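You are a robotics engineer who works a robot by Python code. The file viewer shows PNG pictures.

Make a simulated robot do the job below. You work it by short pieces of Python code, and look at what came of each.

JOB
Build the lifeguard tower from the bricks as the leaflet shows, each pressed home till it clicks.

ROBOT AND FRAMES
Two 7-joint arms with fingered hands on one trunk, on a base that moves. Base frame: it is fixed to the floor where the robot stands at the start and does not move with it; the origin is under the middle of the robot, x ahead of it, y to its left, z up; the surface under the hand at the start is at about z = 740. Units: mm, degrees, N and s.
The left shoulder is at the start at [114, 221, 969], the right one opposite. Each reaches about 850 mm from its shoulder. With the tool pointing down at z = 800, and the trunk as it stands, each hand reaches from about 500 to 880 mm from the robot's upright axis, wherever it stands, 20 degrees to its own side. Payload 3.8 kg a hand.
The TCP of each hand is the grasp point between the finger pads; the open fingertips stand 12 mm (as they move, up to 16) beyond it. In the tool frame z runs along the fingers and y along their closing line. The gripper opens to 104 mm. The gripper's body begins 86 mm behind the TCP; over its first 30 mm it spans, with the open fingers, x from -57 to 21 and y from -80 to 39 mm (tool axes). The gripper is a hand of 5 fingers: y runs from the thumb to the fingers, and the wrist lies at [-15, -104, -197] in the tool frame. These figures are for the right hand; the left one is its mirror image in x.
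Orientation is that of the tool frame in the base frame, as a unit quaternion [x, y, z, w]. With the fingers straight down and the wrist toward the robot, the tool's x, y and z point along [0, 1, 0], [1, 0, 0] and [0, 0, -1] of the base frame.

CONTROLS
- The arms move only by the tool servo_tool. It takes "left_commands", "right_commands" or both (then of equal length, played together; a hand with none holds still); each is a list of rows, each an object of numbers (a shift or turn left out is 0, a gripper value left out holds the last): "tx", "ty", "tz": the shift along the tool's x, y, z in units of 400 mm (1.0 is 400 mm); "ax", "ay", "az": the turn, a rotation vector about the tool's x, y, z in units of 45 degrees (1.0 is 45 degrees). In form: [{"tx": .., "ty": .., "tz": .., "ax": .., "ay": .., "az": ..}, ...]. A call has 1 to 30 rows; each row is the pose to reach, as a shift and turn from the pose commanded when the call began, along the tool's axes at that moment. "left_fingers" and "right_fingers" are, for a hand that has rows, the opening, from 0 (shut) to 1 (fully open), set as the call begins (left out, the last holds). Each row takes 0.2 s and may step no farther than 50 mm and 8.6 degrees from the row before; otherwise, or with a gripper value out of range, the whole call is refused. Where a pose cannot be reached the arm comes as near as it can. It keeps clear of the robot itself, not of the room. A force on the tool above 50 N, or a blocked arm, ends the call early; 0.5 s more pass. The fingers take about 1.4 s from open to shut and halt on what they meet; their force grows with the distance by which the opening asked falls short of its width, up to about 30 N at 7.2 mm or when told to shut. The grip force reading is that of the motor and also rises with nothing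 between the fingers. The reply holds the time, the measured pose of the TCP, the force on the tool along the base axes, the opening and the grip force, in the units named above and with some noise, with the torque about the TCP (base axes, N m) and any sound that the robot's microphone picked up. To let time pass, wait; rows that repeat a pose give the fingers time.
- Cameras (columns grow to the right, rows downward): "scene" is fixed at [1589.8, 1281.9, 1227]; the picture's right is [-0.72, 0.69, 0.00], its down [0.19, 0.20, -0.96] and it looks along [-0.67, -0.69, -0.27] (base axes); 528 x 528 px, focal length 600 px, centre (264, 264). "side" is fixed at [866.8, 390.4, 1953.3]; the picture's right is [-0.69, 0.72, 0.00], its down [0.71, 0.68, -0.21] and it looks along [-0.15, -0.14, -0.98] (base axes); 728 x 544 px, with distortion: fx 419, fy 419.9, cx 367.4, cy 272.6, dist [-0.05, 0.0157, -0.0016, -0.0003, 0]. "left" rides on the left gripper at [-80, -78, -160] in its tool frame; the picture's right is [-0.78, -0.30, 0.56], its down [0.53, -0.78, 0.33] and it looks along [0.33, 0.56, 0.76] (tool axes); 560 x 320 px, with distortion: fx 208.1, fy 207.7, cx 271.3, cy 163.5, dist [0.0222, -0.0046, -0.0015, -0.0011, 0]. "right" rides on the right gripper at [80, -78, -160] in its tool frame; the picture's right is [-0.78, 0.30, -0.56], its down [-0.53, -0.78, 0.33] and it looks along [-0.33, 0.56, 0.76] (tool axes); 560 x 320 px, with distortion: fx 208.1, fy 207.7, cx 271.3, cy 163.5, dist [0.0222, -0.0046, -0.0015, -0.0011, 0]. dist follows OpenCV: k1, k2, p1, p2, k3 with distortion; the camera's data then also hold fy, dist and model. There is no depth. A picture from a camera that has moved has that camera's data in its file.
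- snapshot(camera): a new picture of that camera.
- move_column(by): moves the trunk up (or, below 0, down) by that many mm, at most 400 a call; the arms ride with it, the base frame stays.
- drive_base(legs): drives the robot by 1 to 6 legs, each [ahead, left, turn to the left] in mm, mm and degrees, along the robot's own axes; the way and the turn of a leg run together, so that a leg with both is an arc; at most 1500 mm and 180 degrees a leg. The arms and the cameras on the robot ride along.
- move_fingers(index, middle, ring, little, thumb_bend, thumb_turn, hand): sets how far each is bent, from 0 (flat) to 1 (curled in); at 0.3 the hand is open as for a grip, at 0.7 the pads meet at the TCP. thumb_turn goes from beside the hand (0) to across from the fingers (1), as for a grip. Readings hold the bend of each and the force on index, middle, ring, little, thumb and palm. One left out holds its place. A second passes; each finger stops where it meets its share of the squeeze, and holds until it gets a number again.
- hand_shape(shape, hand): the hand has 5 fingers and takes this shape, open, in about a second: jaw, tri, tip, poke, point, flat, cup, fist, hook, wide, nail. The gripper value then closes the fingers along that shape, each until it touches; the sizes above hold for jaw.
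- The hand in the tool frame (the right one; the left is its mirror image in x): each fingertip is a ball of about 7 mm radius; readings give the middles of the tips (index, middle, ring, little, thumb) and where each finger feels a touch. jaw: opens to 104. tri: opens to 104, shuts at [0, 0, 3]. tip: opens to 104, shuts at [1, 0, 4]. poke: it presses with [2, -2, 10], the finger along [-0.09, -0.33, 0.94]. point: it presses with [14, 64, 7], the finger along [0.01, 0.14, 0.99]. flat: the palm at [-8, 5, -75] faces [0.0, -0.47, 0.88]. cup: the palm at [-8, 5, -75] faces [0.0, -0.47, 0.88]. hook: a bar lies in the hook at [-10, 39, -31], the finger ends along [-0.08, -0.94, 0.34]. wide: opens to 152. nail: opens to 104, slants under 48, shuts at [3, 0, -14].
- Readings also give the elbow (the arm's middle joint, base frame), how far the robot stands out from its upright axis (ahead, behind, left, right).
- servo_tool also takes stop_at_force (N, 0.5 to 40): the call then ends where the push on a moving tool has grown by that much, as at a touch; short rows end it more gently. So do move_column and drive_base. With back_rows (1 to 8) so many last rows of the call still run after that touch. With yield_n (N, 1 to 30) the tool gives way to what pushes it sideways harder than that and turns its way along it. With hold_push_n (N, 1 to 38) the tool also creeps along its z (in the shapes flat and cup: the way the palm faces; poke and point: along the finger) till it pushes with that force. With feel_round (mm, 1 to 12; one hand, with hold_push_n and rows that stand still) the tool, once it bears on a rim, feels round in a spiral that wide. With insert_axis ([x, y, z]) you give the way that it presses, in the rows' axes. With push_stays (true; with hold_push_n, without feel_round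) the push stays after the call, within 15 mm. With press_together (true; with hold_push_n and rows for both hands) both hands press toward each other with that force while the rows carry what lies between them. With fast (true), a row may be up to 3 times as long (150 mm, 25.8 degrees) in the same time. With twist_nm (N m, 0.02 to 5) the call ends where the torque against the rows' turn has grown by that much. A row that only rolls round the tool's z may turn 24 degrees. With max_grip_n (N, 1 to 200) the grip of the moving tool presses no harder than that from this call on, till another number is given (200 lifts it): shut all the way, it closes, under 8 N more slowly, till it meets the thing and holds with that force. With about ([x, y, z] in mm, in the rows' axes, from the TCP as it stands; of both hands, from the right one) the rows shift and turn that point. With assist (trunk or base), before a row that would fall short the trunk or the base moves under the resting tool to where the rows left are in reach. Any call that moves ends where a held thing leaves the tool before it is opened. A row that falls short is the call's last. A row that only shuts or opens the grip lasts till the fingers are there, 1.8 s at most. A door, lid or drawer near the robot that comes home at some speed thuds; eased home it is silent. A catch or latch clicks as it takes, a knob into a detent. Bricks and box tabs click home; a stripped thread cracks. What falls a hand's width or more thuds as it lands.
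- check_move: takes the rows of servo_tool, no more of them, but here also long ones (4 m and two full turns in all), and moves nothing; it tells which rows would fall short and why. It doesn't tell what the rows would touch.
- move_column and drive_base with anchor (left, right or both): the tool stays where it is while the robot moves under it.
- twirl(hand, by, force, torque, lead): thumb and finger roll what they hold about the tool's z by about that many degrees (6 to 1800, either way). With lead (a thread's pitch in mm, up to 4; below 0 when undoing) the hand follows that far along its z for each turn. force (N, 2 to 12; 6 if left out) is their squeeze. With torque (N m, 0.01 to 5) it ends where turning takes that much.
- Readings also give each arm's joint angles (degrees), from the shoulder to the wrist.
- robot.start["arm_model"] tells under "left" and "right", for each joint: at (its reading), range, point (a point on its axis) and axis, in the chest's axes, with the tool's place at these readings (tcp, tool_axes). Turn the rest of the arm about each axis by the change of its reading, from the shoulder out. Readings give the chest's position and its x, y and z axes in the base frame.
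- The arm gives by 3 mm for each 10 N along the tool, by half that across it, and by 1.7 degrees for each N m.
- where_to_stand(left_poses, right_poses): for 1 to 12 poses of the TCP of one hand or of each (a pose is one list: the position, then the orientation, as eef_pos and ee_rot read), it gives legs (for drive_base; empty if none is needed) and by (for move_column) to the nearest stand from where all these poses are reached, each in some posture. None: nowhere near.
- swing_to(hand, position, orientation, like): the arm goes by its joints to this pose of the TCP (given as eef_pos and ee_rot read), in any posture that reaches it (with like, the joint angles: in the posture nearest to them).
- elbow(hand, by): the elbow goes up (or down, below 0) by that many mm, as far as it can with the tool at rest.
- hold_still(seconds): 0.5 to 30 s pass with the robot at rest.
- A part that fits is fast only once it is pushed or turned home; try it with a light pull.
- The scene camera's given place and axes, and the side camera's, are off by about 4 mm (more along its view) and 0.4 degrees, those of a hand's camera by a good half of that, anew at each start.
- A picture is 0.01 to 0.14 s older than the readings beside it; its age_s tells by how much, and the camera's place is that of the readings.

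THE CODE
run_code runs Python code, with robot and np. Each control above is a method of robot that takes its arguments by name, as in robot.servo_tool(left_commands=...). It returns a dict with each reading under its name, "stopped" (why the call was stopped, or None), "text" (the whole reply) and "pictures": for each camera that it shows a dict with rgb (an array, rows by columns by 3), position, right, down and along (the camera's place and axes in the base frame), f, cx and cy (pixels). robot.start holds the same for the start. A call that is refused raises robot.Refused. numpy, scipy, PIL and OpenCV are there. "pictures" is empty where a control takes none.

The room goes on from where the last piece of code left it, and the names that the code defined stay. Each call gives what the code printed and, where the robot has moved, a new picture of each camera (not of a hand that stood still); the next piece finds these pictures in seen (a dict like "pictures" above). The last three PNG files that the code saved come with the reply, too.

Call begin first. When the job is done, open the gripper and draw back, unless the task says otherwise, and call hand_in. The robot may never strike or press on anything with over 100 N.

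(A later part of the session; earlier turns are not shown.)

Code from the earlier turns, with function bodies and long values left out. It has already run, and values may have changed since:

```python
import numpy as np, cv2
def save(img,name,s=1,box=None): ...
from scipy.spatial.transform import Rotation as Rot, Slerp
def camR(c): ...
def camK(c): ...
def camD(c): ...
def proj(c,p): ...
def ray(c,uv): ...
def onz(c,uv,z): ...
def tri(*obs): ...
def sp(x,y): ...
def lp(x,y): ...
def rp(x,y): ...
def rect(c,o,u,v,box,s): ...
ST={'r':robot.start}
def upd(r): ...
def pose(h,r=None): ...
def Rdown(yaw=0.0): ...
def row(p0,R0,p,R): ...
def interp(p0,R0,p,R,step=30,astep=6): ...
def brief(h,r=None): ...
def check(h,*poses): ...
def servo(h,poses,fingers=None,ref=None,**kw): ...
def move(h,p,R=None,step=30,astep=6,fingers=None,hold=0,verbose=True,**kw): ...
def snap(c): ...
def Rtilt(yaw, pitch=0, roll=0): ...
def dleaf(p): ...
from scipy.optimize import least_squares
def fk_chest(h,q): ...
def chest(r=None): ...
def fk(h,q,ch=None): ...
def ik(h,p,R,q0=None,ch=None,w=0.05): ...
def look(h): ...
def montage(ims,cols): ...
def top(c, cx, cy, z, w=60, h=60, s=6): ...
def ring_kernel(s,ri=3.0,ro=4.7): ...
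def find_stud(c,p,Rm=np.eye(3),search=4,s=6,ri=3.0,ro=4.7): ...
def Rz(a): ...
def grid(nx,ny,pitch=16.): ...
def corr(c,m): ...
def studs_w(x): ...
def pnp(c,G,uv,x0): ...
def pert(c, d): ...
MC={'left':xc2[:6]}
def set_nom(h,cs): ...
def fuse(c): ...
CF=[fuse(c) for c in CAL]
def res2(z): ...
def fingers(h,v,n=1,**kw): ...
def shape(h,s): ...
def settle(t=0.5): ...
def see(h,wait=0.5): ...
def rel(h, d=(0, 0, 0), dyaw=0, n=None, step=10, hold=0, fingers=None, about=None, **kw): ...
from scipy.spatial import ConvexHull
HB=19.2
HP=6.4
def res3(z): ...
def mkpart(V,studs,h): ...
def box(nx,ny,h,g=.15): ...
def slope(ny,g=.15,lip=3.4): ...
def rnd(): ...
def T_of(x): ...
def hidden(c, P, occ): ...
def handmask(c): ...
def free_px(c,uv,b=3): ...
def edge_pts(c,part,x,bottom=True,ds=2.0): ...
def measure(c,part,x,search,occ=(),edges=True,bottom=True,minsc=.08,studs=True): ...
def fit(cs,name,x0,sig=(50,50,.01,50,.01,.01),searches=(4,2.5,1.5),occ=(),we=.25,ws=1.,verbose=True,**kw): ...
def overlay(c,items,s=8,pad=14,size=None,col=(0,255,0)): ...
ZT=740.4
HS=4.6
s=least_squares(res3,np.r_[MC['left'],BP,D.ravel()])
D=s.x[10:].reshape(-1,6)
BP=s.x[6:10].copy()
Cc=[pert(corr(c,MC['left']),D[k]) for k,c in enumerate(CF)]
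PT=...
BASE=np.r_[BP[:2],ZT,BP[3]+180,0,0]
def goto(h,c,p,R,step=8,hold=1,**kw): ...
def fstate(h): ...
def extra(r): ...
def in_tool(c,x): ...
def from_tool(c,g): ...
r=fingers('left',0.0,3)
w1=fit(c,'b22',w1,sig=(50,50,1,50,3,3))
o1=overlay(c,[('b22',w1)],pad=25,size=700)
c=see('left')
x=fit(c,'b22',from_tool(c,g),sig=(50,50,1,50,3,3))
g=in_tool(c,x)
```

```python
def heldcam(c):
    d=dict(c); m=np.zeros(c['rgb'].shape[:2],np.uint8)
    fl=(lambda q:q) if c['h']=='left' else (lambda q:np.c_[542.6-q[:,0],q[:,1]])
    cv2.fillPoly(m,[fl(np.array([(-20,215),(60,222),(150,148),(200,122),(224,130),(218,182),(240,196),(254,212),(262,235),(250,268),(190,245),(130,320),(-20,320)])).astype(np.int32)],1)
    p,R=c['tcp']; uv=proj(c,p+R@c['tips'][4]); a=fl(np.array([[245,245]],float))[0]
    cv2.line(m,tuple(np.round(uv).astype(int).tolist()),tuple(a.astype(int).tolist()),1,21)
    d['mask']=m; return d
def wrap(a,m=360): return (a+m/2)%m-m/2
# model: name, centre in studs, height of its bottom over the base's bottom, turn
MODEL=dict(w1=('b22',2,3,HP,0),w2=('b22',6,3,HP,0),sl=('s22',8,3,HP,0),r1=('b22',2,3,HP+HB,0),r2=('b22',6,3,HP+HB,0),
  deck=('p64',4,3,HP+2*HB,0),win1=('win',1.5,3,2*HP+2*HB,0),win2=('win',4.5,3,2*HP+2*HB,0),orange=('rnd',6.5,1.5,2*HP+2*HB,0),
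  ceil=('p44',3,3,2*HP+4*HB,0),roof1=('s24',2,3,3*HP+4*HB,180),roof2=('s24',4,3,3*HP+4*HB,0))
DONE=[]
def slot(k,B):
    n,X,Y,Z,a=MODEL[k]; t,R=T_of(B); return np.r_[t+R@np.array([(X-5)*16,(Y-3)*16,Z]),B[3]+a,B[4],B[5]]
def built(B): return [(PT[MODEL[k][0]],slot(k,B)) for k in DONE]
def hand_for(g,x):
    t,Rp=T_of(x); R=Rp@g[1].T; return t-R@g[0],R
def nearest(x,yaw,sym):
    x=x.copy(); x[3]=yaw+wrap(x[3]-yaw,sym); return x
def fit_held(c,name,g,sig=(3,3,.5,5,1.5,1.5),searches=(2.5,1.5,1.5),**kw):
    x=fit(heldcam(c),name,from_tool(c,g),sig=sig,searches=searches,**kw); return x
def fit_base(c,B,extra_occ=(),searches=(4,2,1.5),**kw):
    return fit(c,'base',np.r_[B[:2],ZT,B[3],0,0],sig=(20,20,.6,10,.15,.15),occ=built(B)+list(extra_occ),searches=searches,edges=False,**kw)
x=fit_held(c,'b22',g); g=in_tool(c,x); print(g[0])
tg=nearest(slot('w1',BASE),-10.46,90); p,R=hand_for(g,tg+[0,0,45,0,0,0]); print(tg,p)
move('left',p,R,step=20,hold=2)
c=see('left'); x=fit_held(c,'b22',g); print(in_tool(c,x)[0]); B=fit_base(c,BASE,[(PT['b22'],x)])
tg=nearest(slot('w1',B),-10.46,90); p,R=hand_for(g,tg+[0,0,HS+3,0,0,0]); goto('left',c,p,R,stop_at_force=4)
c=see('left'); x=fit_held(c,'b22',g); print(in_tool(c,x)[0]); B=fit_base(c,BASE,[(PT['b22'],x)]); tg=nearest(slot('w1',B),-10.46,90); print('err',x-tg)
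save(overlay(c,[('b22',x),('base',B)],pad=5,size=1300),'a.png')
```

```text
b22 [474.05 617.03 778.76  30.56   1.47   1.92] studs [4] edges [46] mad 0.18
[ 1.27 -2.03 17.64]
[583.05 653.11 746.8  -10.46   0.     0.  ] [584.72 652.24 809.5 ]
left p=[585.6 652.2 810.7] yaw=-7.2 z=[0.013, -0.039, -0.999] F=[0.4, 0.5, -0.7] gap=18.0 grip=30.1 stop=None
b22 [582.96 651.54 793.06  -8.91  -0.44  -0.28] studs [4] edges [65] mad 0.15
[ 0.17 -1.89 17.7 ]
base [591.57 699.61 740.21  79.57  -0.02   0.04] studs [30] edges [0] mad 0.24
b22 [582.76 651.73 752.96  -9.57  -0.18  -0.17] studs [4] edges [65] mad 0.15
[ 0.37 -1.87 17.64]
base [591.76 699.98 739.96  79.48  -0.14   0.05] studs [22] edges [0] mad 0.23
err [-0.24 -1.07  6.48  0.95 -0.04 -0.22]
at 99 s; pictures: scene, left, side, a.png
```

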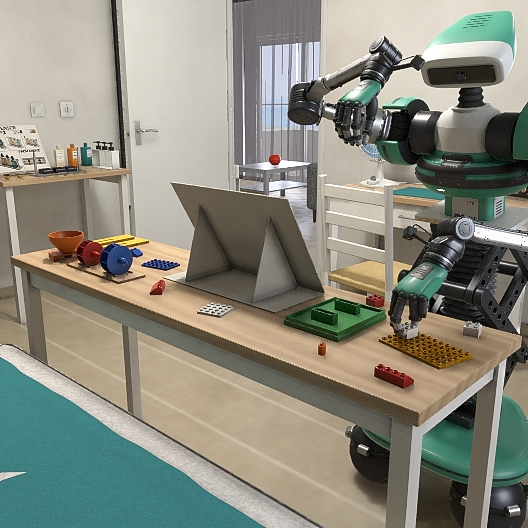

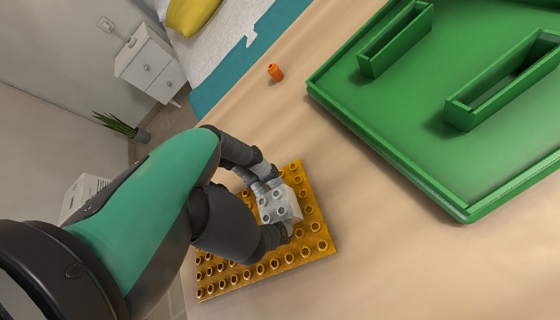

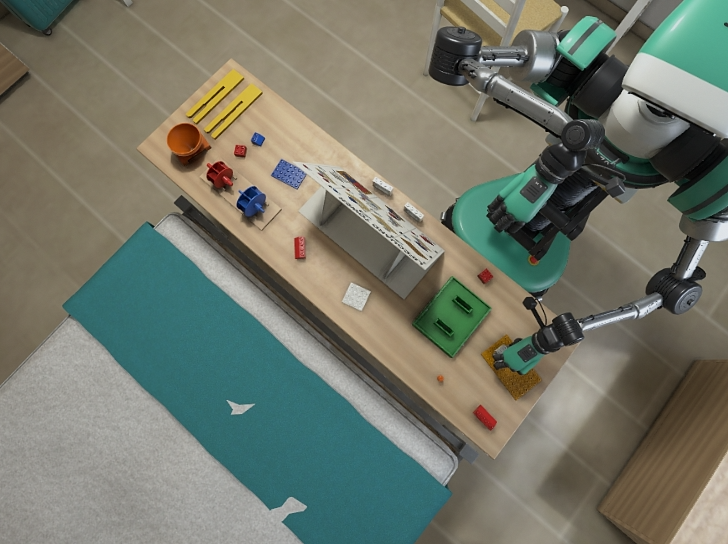

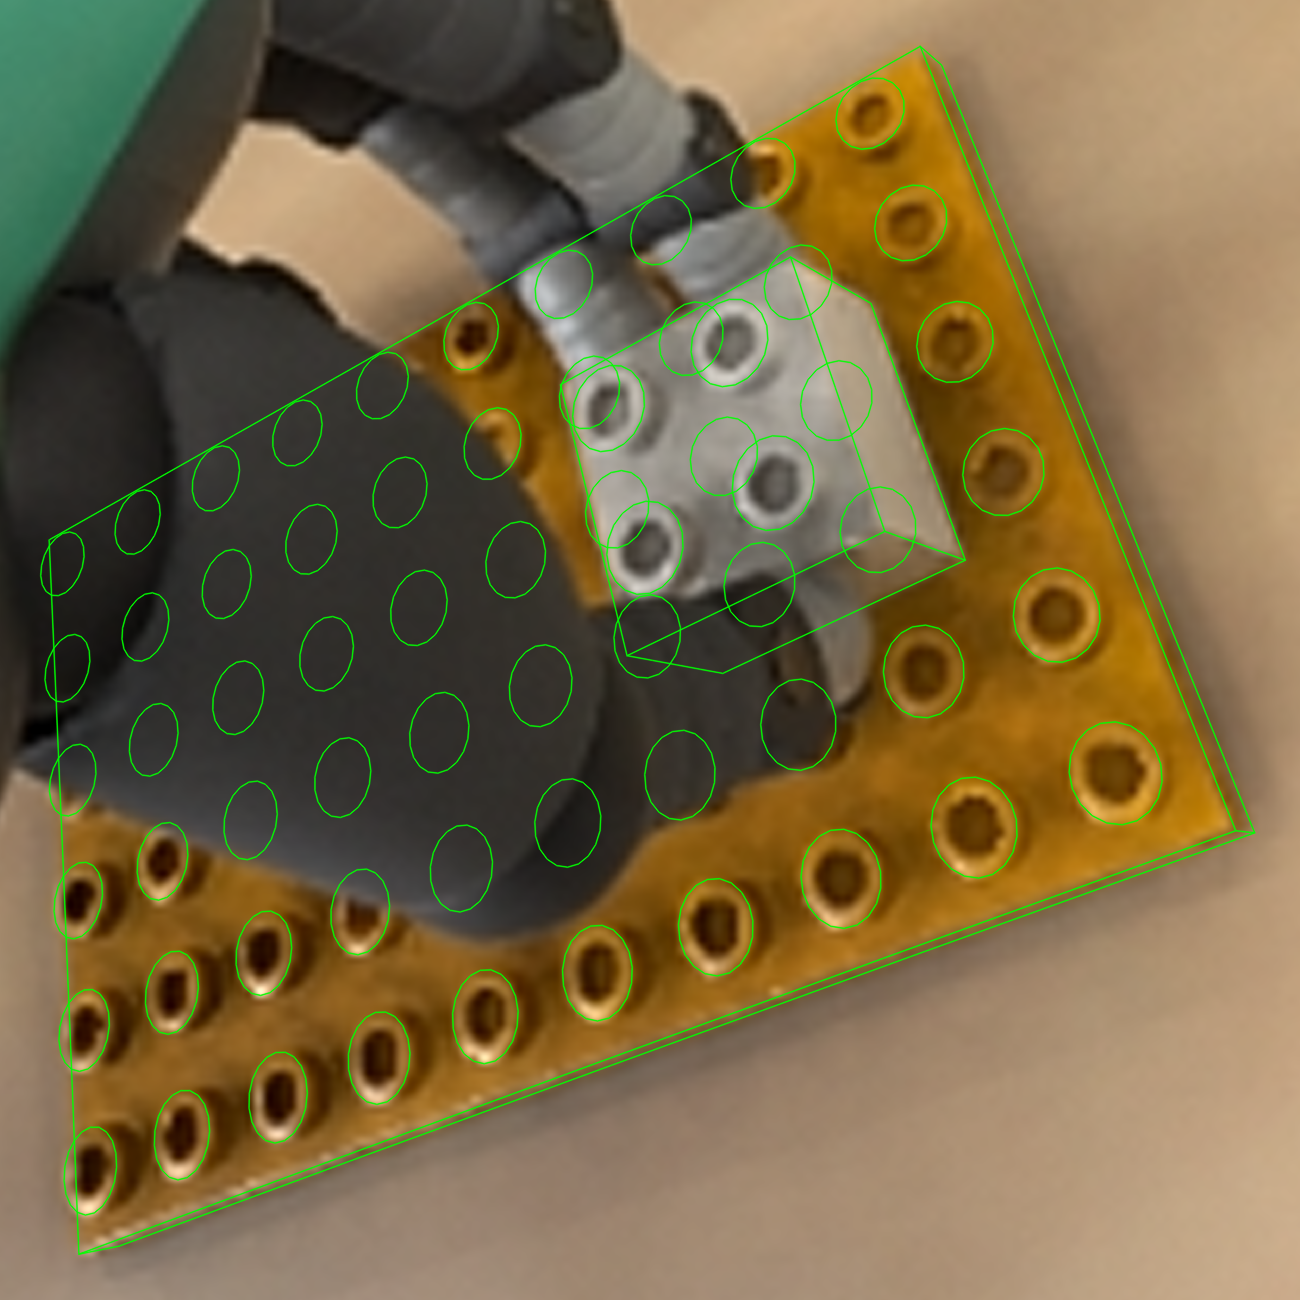

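```python
def align(h,key,g,dz=HS+2,iters=4,tol=.25,yaw=None,sym=90,fitB=None,tilt=True,**kw):
    name=MODEL[key][0]
    for it in range(iters+1):
        c=see(h); x=fit_held(c,name,g,verbose=False,**kw); g=in_tool(c,x)
        B=(fitB or fit_base)(c,BASE,[(PT[name],x)],verbose=False)
        tg=nearest(slot(key,B),x[3],sym); e=x-tg; e[3]=wrap(e[3])
        print('err',e,'in tool',g[0],'B',B[:4])
        if (np.hypot(*e[:2])<tol and abs(e[3])<.5 and abs(e[2]-dz)<1 and (not tilt or np.hypot(*e[4:])<1)) or it==iters: break
        t2=tg+[0,0,dz,0,0,0]
        if not tilt: t2[4:]=x[4:]
        p,R=hand_for(g,t2); r=goto(h,c,p,R,stop_at_force=4)
        if r['stopped']: print(r['stopped']); break
    return c,x,B,g
def status(h,key,g,sym=90,fitB=None,**kw):
    name=MODEL[key][0]; c=see(h); x=fit_held(c,name,g,verbose=False,**kw); g=in_tool(c,x)
    B=(fitB or fit_base)(c,BASE,[(PT[name],x)],verbose=False); e=x-nearest(slot(key,B),x[3],sym); e[3]=wrap(e[3])
    print('err',e,'in tool',g[0],'B',B[:4],'tcp',c['tcp'][0],'F',ST['r'][h+'_contact_force']); return c,x,B,g
g=in_tool(c,x)
c,x,B,g=align('left','w1',g)
r=rel('left',(0,0,-9),step=.75,stop_at_force=5); print(brief('left'),extra(r))
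c,x,B,g=status('left','w1',g)
save(overlay(c,[('b22',x)],pad=30,size=900),'a.png')
```

```text
err [-0.11 -1.01  6.52  0.98 -0.26 -0.48] in tool [ 0.34 -1.78 17.62] B [591.76 699.98 740.01  79.48]
err [-0.41  0.53  6.56 -0.25  0.18 -0.01] in tool [ 0.35 -1.83 17.59] B [591.06 700.19 740.64  79.51]
err [ 0.53 -0.21  6.83  0.37  0.24  0.09] in tool [ 0.33 -1.86 17.57] B [592.15 699.9  740.53  79.45]
err [ 0.15  1.25  6.5  -6.2  -0.77  0.12] in tool [ 1.3  -1.91 17.62] B [590.7  700.04 740.    79.58]
err [ 0.05 -2.53  6.33  3.89  0.25  0.72] in tool [-0.61 -2.06 17.71] B [591.38 700.43 740.28  79.53]
left p=[583.9 651.1 766.7] yaw=-2.1 z=[0.004, -0.021, -1.0] F=[0.4, 1.1, 1.4] gap=17.7 grip=29.8 stop=stopped in row 11 (left hand): the force on the tool changed by as much as was asked; the commanded pose now lies on the row's line, as far along as the tool got stopped in row 11 (left hand): the force on the tool changed by as much as was asked; the commanded pose now lies on the row's line, as far along as the tool got
err [-1.29 -0.16  3.07 15.29  1.43 -0.32] in tool [ 0.89 -2.53 17.64] B [591.74 698.46 740.04  79.78] tcp [584.35 650.49 767.3 ] F [0.6, 0.5, 1.3]
at 108 s; pictures: scene, left, side, a.png
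```

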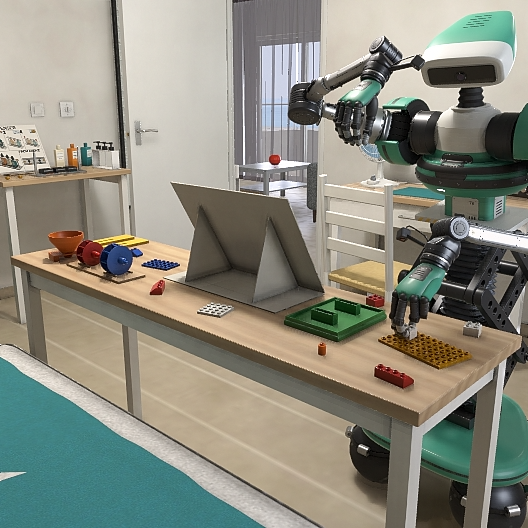

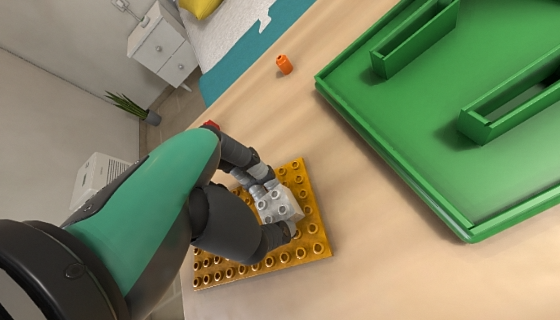

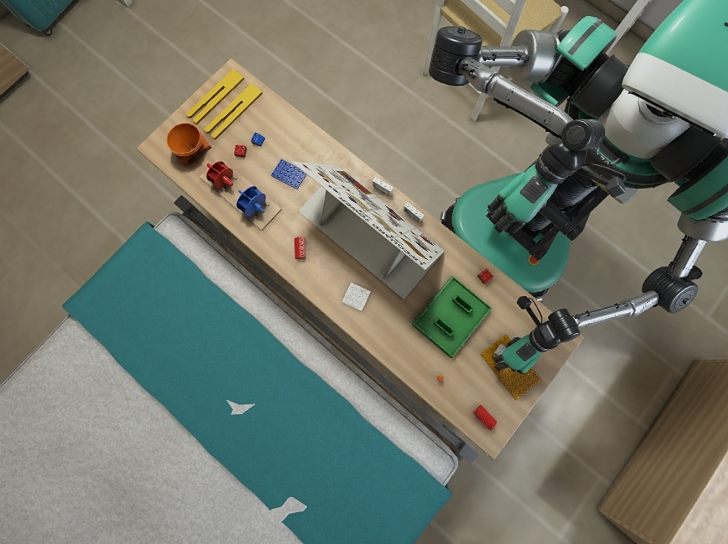

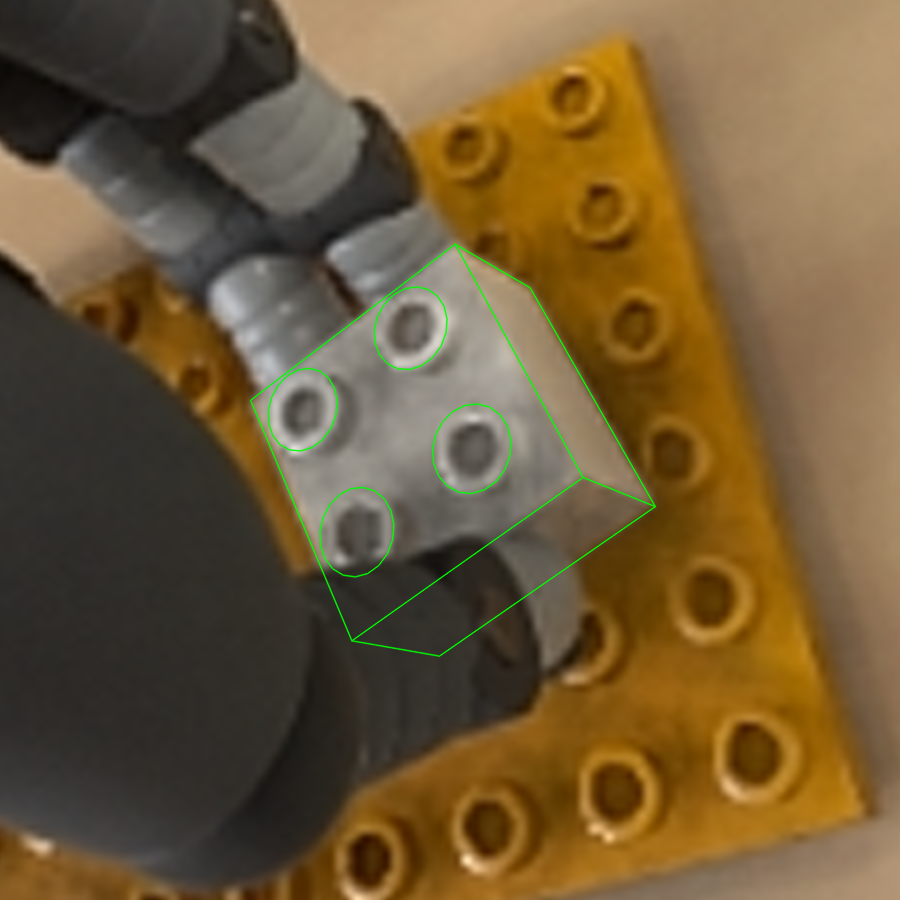

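```python
print(fstate('left'))
rel('left',(0,0,12),step=4)
def gyaw(g): return np.degrees(np.arctan2(g[1][0,0],g[1][1,0]))
def watch(h,name,g,n,dt=0.5,act=None):
    for i in range(n):
        if act: act()
        c=see(h,dt); x=fit_held(c,name,g,searches=(4,2.5,1.5),sig=(3,3,.5,15,1.5,1.5),verbose=False); g=in_tool(c,x); r=ST['r']
        print(r['t'],g[0],round(wrap(gyaw(g),90),1),r[h+'_finger forces'],r[h+'_finger_gap'],np.array(r[h+'_fingertips'])[[0,1,4]].tolist())
    return g
g=watch('left','b22',g,12,1.0)
```

```text
gap 18.0 grip 30.3 ff [19.8, 11.0, 0.1, 0.0, 30.5, 0.0] tips [[-6.8, 16.4, 5.1], [11.1, 14.9, 2.5], [24.8, -4.2, -66.2], [37.6, -6.3, -70.5], [-3.0, -23.4, 2.6]] touch [[-7.3, 12.7, 5.6], [9.9, 12.6, 2.5], None, None, [-1.9, -19.1, 2.5]] F [0.6, 0.5, 1.3] M [0.01, 0.01, 0.0]
110.0 [ 2.55 -1.72 17.65] -3.1 [15.6, 12.8, 0.1, 0.0, 28.5, 0.1] 16.7 [[-10.3, 14.0, 3.5], [9.3, 17.9, 4.1], [2.2, -22.1, 3.3]]
111.0 [-0.65 -2.18 18.09] -19.4 [13.4, 16.0, 0.1, 0.1, 28.5, 0.0] 16.5 [[-13.5, 11.5, 2.6], [8.7, 20.6, 3.5], [5.8, -20.3, 1.6]]
112.0 [-2.27 -1.9  18.57] -9.7 [16.0, 12.7, 0.1, 0.0, 28.8, 0.0] 16.3 [[-11.1, 13.4, 2.9], [7.0, 18.8, 4.1], [0.5, -21.5, 2.5]]
113.0 [-2.95 -1.71 18.85] -2.3 [16.4, 12.5, 0.0, 0.0, 28.8, 0.0] 16.6 [[-9.8, 15.0, 5.7], [8.0, 17.7, 2.5], [-2.0, -22.5, 2.0]]
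114.0 [-1.84 -1.51 19.08] -2.9 [16.4, 12.7, 0.0, 0.0, 29.0, 0.1] 16.7 [[-10.1, 15.0, 5.7], [8.0, 17.7, 2.5], [-0.5, -21.4, 2.8]]
115.0 [-1.72 -1.43 19.26] -2.9 [16.4, 12.7, 0.1, 0.0, 29.1, 0.0] 16.7 [[-10.1, 15.0, 5.7], [8.0, 17.7, 2.5], [-0.5, -21.4, 2.8]]
116.0 [-1.66 -1.36 19.39] -3.0 [16.4, 12.7, 0.0, 0.0, 29.1, 0.0] 16.7 [[-10.1, 15.0, 5.7], [8.0, 17.7, 2.5], [-0.5, -21.4, 2.8]]
117.0 [-1.27 -1.41 19.43] -3.9 [15.9, 13.3, 0.0, 0.0, 29.3, 0.0] 16.5 [[-10.1, 15.0, 5.7], [8.0, 17.3, 3.6], [-0.3, -20.2, 3.0]]
118.0 [-1.24 -1.36 19.5 ] -3.8 [15.9, 13.3, 0.1, 0.0, 29.2, 0.0] 16.5 [[-10.1, 15.0, 5.7], [8.0, 17.3, 3.6], [-0.3, -20.2, 3.0]]
119.0 [-1.24 -1.36 19.53] -3.8 [16.0, 13.5, 0.1, 0.0, 29.3, 0.0] 16.5 [[-10.1, 15.0, 5.7], [8.0, 17.3, 3.6], [-0.3, -20.2, 3.0]]
120.0 [-1.27 -1.36 19.53] -3.9 [15.9, 13.4, 0.0, 0.1, 29.4, 0.0] 16.5 [[-10.1, 15.0, 5.7], [8.0, 17.3, 3.6], [-0.3, -20.2, 3.0]]
121.0 [-1.25 -1.37 19.54] -3.9 [15.9, 13.4, 0.0, 0.0, 29.3, 0.0] 16.5 [[-10.1, 15.0, 5.7], [8.0, 17.3, 3.6], [-0.3, -20.2, 3.0]]
at 121 s; pictures: scene, left, side
```

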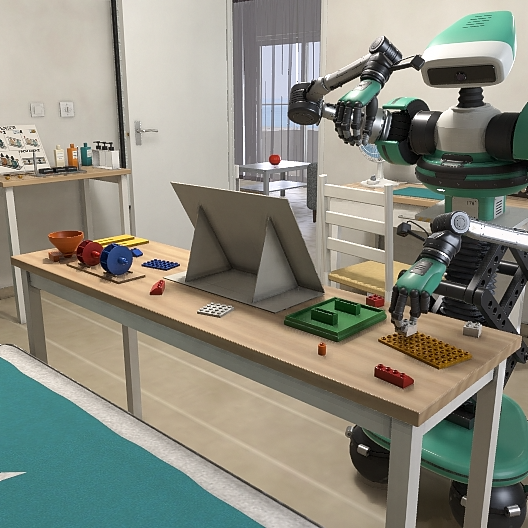

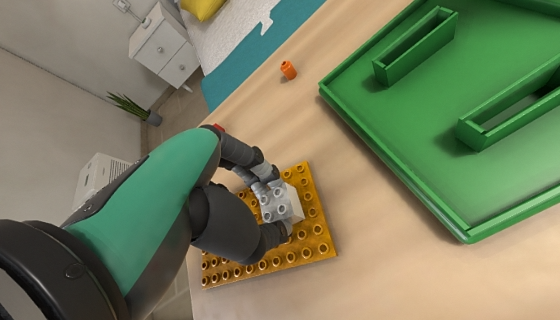

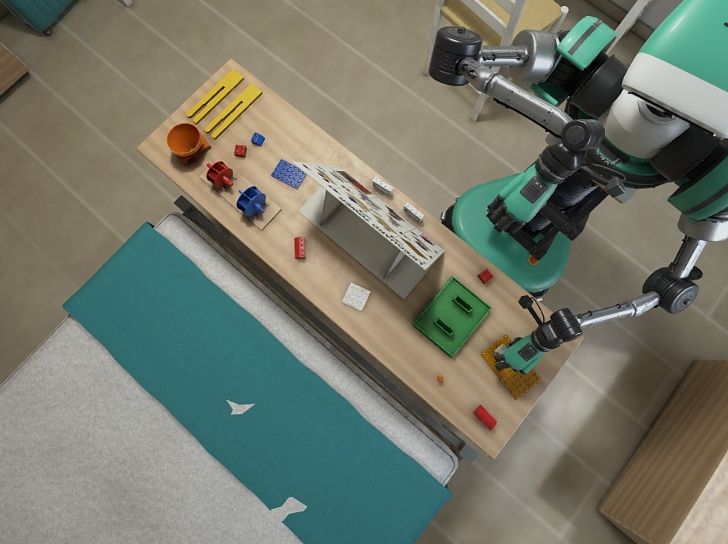

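```python
r=fingers('left',0.0,3,max_grip_n=14); print(fstate('left'),extra(r))
g=watch('left','b22',g,5,1.0)
c=see('left'); x=fit_held(c,'b22',g,sig=(3,3,2,5,3,3)); g=in_tool(c,x); print(g[0])
save(overlay(c,[('b22',x)],pad=30,size=900),'a.png')
```

```text
gap 19.6 grip 14.4 ff [8.1, 7.1, 0.1, 0.1, 15.1, 0.0] tips [[-9.0, 15.0, 4.0], [10.0, 16.8, 3.3], [24.8, -4.2, -66.2], [37.6, -6.3, -70.5], [1.1, -22.3, 2.9]] touch [[-8.6, 14.0, 4.2], [10.4, 14.9, 3.2], None, None, [-0.2, -17.0, 3.4]] F [-0.3, 0.0, -0.8] M [0.01, 0.02, 0.02] 
123.1 [-0.67 -1.54 19.43] -4.5 [7.7, 6.4, 0.0, 0.0, 14.1, 0.1] 20.6 [[-9.0, 15.0, 4.0], [9.7, 16.6, 3.4], [1.1, -22.3, 2.9]]
124.1 [-0.69 -1.52 19.35] -4.6 [7.7, 6.4, 0.1, 0.0, 14.0, 0.1] 20.6 [[-9.0, 15.0, 4.0], [9.7, 16.6, 3.4], [1.1, -22.3, 2.9]]
125.1 [-0.71 -1.52 19.31] -4.5 [7.6, 6.5, 0.1, 0.0, 13.9, 0.1] 20.6 [[-9.0, 15.0, 4.0], [9.7, 16.6, 3.4], [1.1, -22.3, 2.9]]
126.1 [-0.53 -1.42 19.32] -3.3 [8.2, 5.7, 0.0, 0.1, 13.9, 0.0] 20.8 [[-9.0, 15.0, 4.0], [10.0, 16.4, 3.4], [0.5, -22.5, 3.2]]
127.1 [-0.54 -1.38 19.36] -3.3 [8.2, 5.7, 0.0, 0.1, 13.9, 0.0] 20.8 [[-9.0, 15.0, 4.0], [10.0, 16.4, 3.4], [0.5, -22.5, 3.2]]
b22 [582.13 650.87 759.69  -6.6   -1.56   2.01] studs [4] edges [61] mad 0.16
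[-0.16 -1.48 19.33]
at 128 s; pictures: scene, left, side, a.png
```

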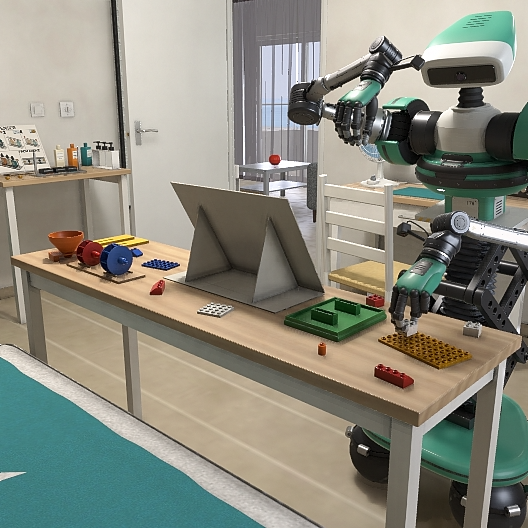

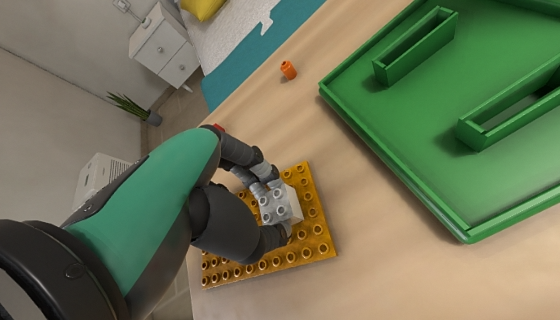

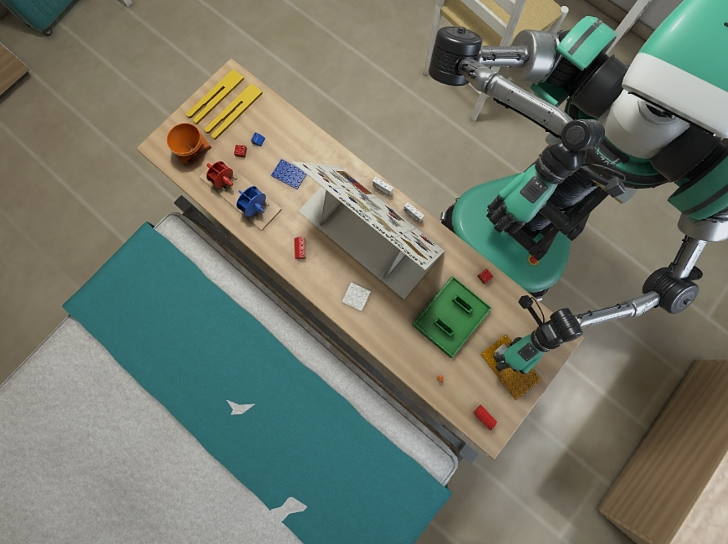

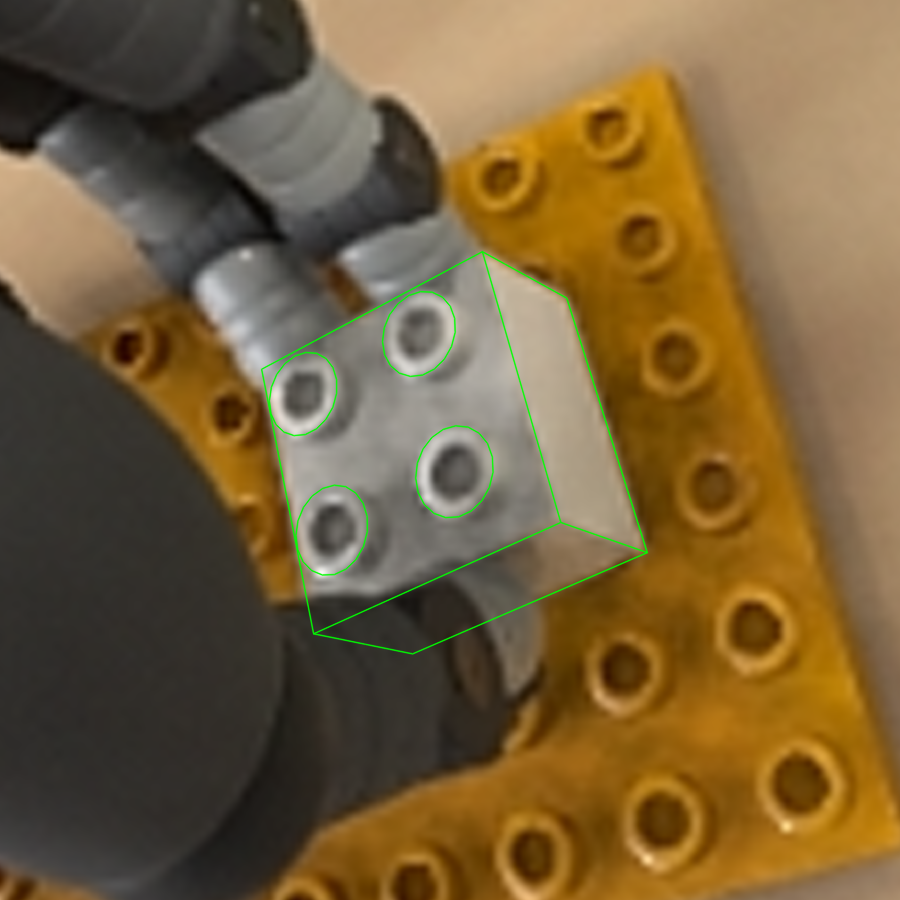

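```python
BASE=fit_base(c,BASE,[(PT['b22'],x)])
c,x,B,g=align('left','w1',g,tol=.35)
e=x-nearest(slot('w1',B),x[3],90)
if np.hypot(*e[:2])<.8 and abs(e[3])<2:
    r=rel('left',(0,0,-9),step=.6,stop_at_force=5); print(brief('left'),extra(r))
    c,x,B,g=status('left','w1',g); print(fstate('left'))
save(overlay(c,[('b22',x)],pad=30,size=900),'a.png')
```

```text
base [590.93 699.09 740.54  79.8   -0.08   0.07] studs [20] edges [0] mad 0.37
err [-0.3  -0.99 12.66  3.59 -1.48  1.97] in tool [-0.14 -1.46 19.36] B [590.95 699.11 740.52  79.79]
err [-0.29  0.05  6.75  0.14 -0.35  0.05] in tool [-0.13 -1.47 19.36] B [591.43 698.9  740.48  79.73]
left p=[583.3 653.  767.5] yaw=-5.5 z=[0.039, -0.005, -0.999] F=[0.6, -0.1, 1.5] gap=20.5 grip=13.6 stop=stopped in row 14 (left hand): the force on the tool changed by as much as was asked; the commanded pose now lies on the row's line, as far along as the tool got stopped in row 14 (left hand): the force on the tool changed by as much as was asked; the commanded pose now lies on the row's line, as far along as the tool got
err [ 0.87  0.9   2.16 -0.   -0.25 -0.24] in tool [-0.45 -1.11 19.25] B [590.42 698.17 739.84  79.54] tcp [582.98 652.33 767.83] F [0.7, 0.6, 0.3]
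gap 20.4 grip 14.2 ff [8.4, 5.4, 0.0, 0.1, 13.6, 0.0] tips [[-9.0, 15.0, 4.0], [9.0, 18.1, 4.8], [24.8, -4.2, -66.2], [37.6, -6.3, -70.5], [1.3, -21.2, 2.9]] touch [[-8.5, 14.1, 3.6], [9.2, 14.8, 2.8], None, None, [0.0, -16.6, 3.2]] F [0.7, 0.6, 0.3] M [0.0, -0.03, 0.02]
at 133 s; pictures: scene, left, side, a.png
```

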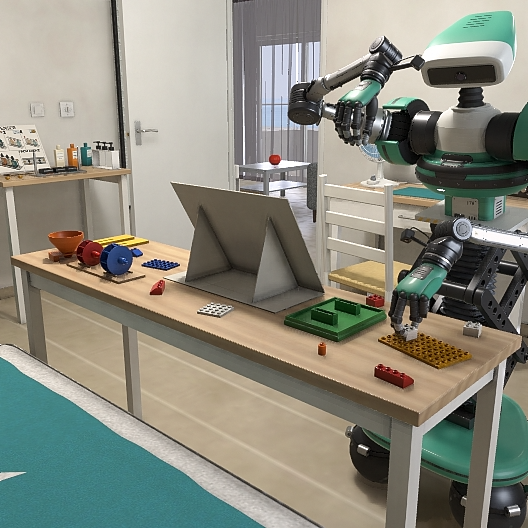

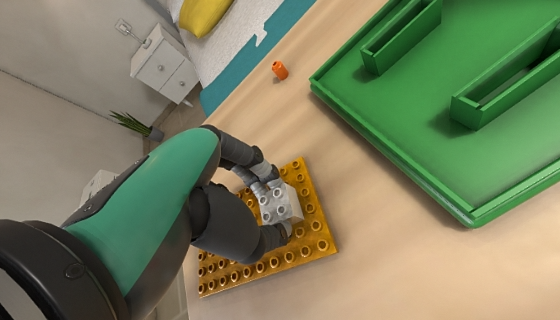

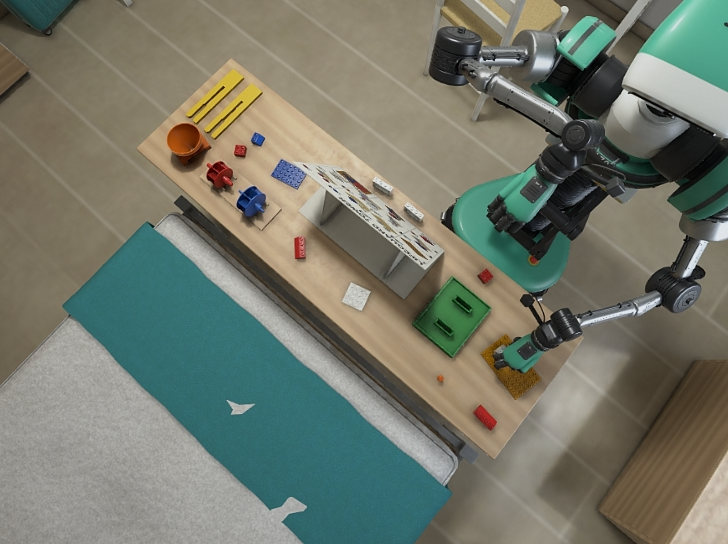

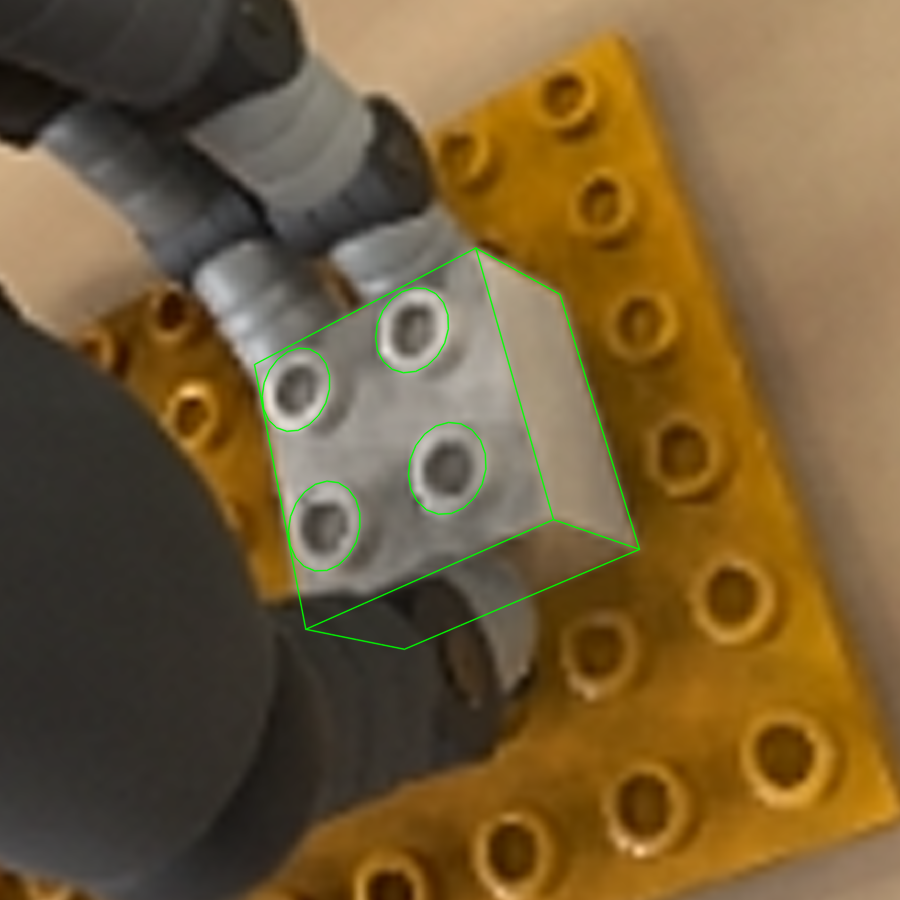

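```python
def push(h,N,n=10,**kw):
    p,R=pose(h); ax=R.T@np.array([0,0,-1.])
    r=upd(robot.servo_tool(**{h+'_commands':[dict(tx=0.)]*n},hold_push_n=N,insert_axis=[float(v) for v in ax],**kw))
    print('push',N,brief(h),'|',extra(r)); return r
try: r=push('left',12)
except robot.Refused as ex: print(ex)
print(fstate('left'))
c,x,B,g=status('left','w1',g,sig=(3,3,1.5,5,2,2))
save(overlay(c,[('b22',x)],pad=30,size=900),'a.png')
```

```text
push 12 left p=[583.2 652.8 762.9] yaw=-5.7 z=[0.044, -0.004, -0.999] F=[-3.0, 0.4, 12.7] gap=20.9 grip=14.1 stop=None | heard: click
gap 20.9 grip 14.1 ff [8.1, 6.5, 0.0, 0.0, 19.8, 0.0] tips [[-9.0, 15.0, 4.0], [10.2, 18.7, 2.7], [24.8, -4.2, -66.2], [37.6, -6.3, -70.5], [1.3, -21.2, 2.9]] touch [[-8.8, 14.4, 5.1], [11.2, 15.5, 4.9], None, None, [-0.1, -19.2, 4.7]] F [-3.0, 0.4, 12.7] M [0.03, 0.12, -0.03]
err [ 0.95  0.97 -1.56  0.17  0.48 -0.24] in tool [ 0.04 -1.27 18.42] B [590.61 698.41 740.07  79.6 ] tcp [583.37 652.03 763.5 ] F [-2.1, 0.9, 11.9]
at 136 s; pictures: scene, left, side, a.png
```

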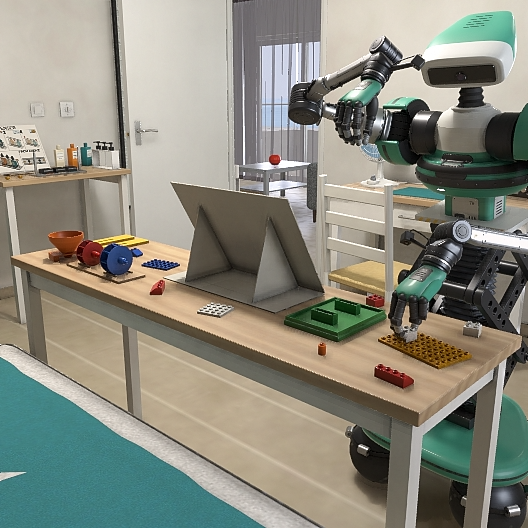

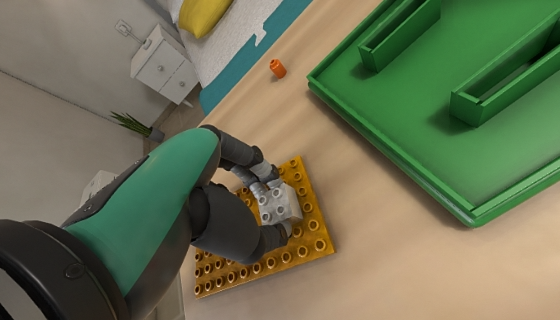

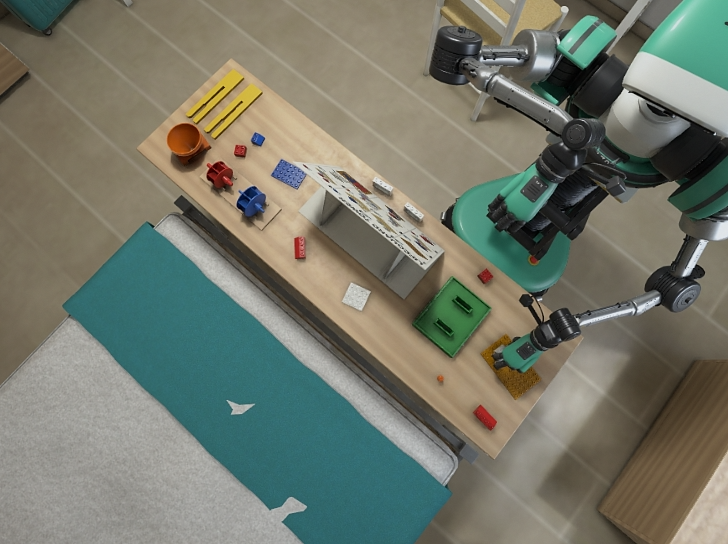

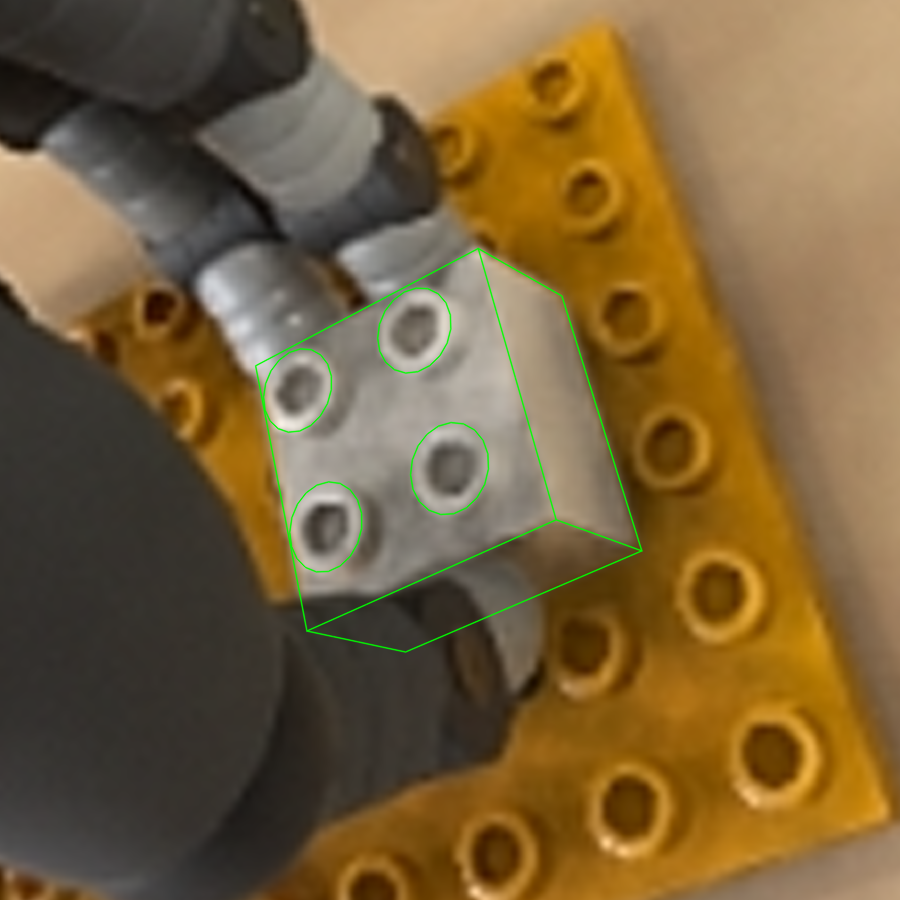

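```python
def release(h,opening,up=35,unload=2.5):
    if unload: rel(h,(0,0,unload),n=2,hold=1)
    r=fingers(h,opening,4); print('open',ST['r'][h+'_finger_gap'],ST['r'][h+'_contact_force'],extra(r))
    r=rel(h,(0,0,up),step=7); print(brief(h),extra(r))
release('left',0.48)
DONE.append('w1')
c1=see('left'); B=fit_base(c1,BASE)
move('left',[590,740,810],Rdown(-40),hold=1); c2=see('left'); B2=fit_base(c2,BASE)
for gg in(.15,.3,.45):
    PT['t']=box(2,2,HB,gg)
    for c_,B_ in((c1,B),(c2,B2)):
        x=fit(c_,'t',slot('w1',B_),sig=(3,3,5,5,.01,.01),searches=(1.5,1.5),verbose=False,studs=False,we=1); print(gg,x-slot('w1',B_))
for c_,B_ in((c1,B),(c2,B2)):
    x=fit(c_,'b22',slot('w1',B_),sig=(3,3,.01,5,.01,.01),searches=(1.5,1.5),verbose=False,edges=False); print('studs',x-slot('w1',B_))
    x=fit(c_,'b22',slot('w1',B_),sig=(3,3,.01,5,.01,.01),searches=(1.5,1.5),verbose=False,studs=False,we=1); print('edges',x-slot('w1',B_))
save(np.hstack([overlay(c1,[('b22',slot('w1',B))],pad=20,size=750),overlay(c2,[('b22',slot('w1',B2))],pad=20,size=750)]),'a.png')
```

```text
open 49.1 [-0.7, -0.2, -0.6] 
left p=[583.7 652.8 793.4] yaw=-5.5 z=[0.038, 0.002, -0.999] F=[0.0, -0.5, 0.4] gap=49.1 grip=0.0 stop=None 
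base [590.69 697.93 740.39  80.13  -0.     0.01] studs [27] edges [0] mad 0.41
left p=[589.2 739.6 811.4] yaw=-40.3 z=[0.007, -0.006, -1.0] F=[0.4, 0.0, 0.7] gap=49.1 grip=0.1 stop=None
base [590.99 698.21 740.85  80.12  -0.04  -0.1 ] studs [52] edges [0] mad 0.34
0.15 [ 0.61  0.42 -0.8  -0.21  0.   -0.  ]
0.15 [ 0.48 -0.28 -0.47  0.04 -0.   -0.  ]
0.3 [-0.11 -0.18  0.77 -0.23  0.   -0.  ]
0.3 [-0.29  0.28  1.06  0.14 -0.   -0.  ]
0.45 [-0.8  -0.79  2.37 -0.3   0.   -0.  ]
0.45 [-1.15  0.93  2.83  0.25 -0.   -0.  ]
studs [ 0.13  0.1  -0.    0.06  0.    0.  ]
edges [ 0.25  0.16 -0.   -0.18  0.   -0.  ]
studs [ 0.23  0.04 -0.    0.21  0.    0.  ]
edges [ 0.27 -0.15 -0.    0.01 -0.   -0.  ]
at 143 s; pictures: scene, left, side, a.png
```

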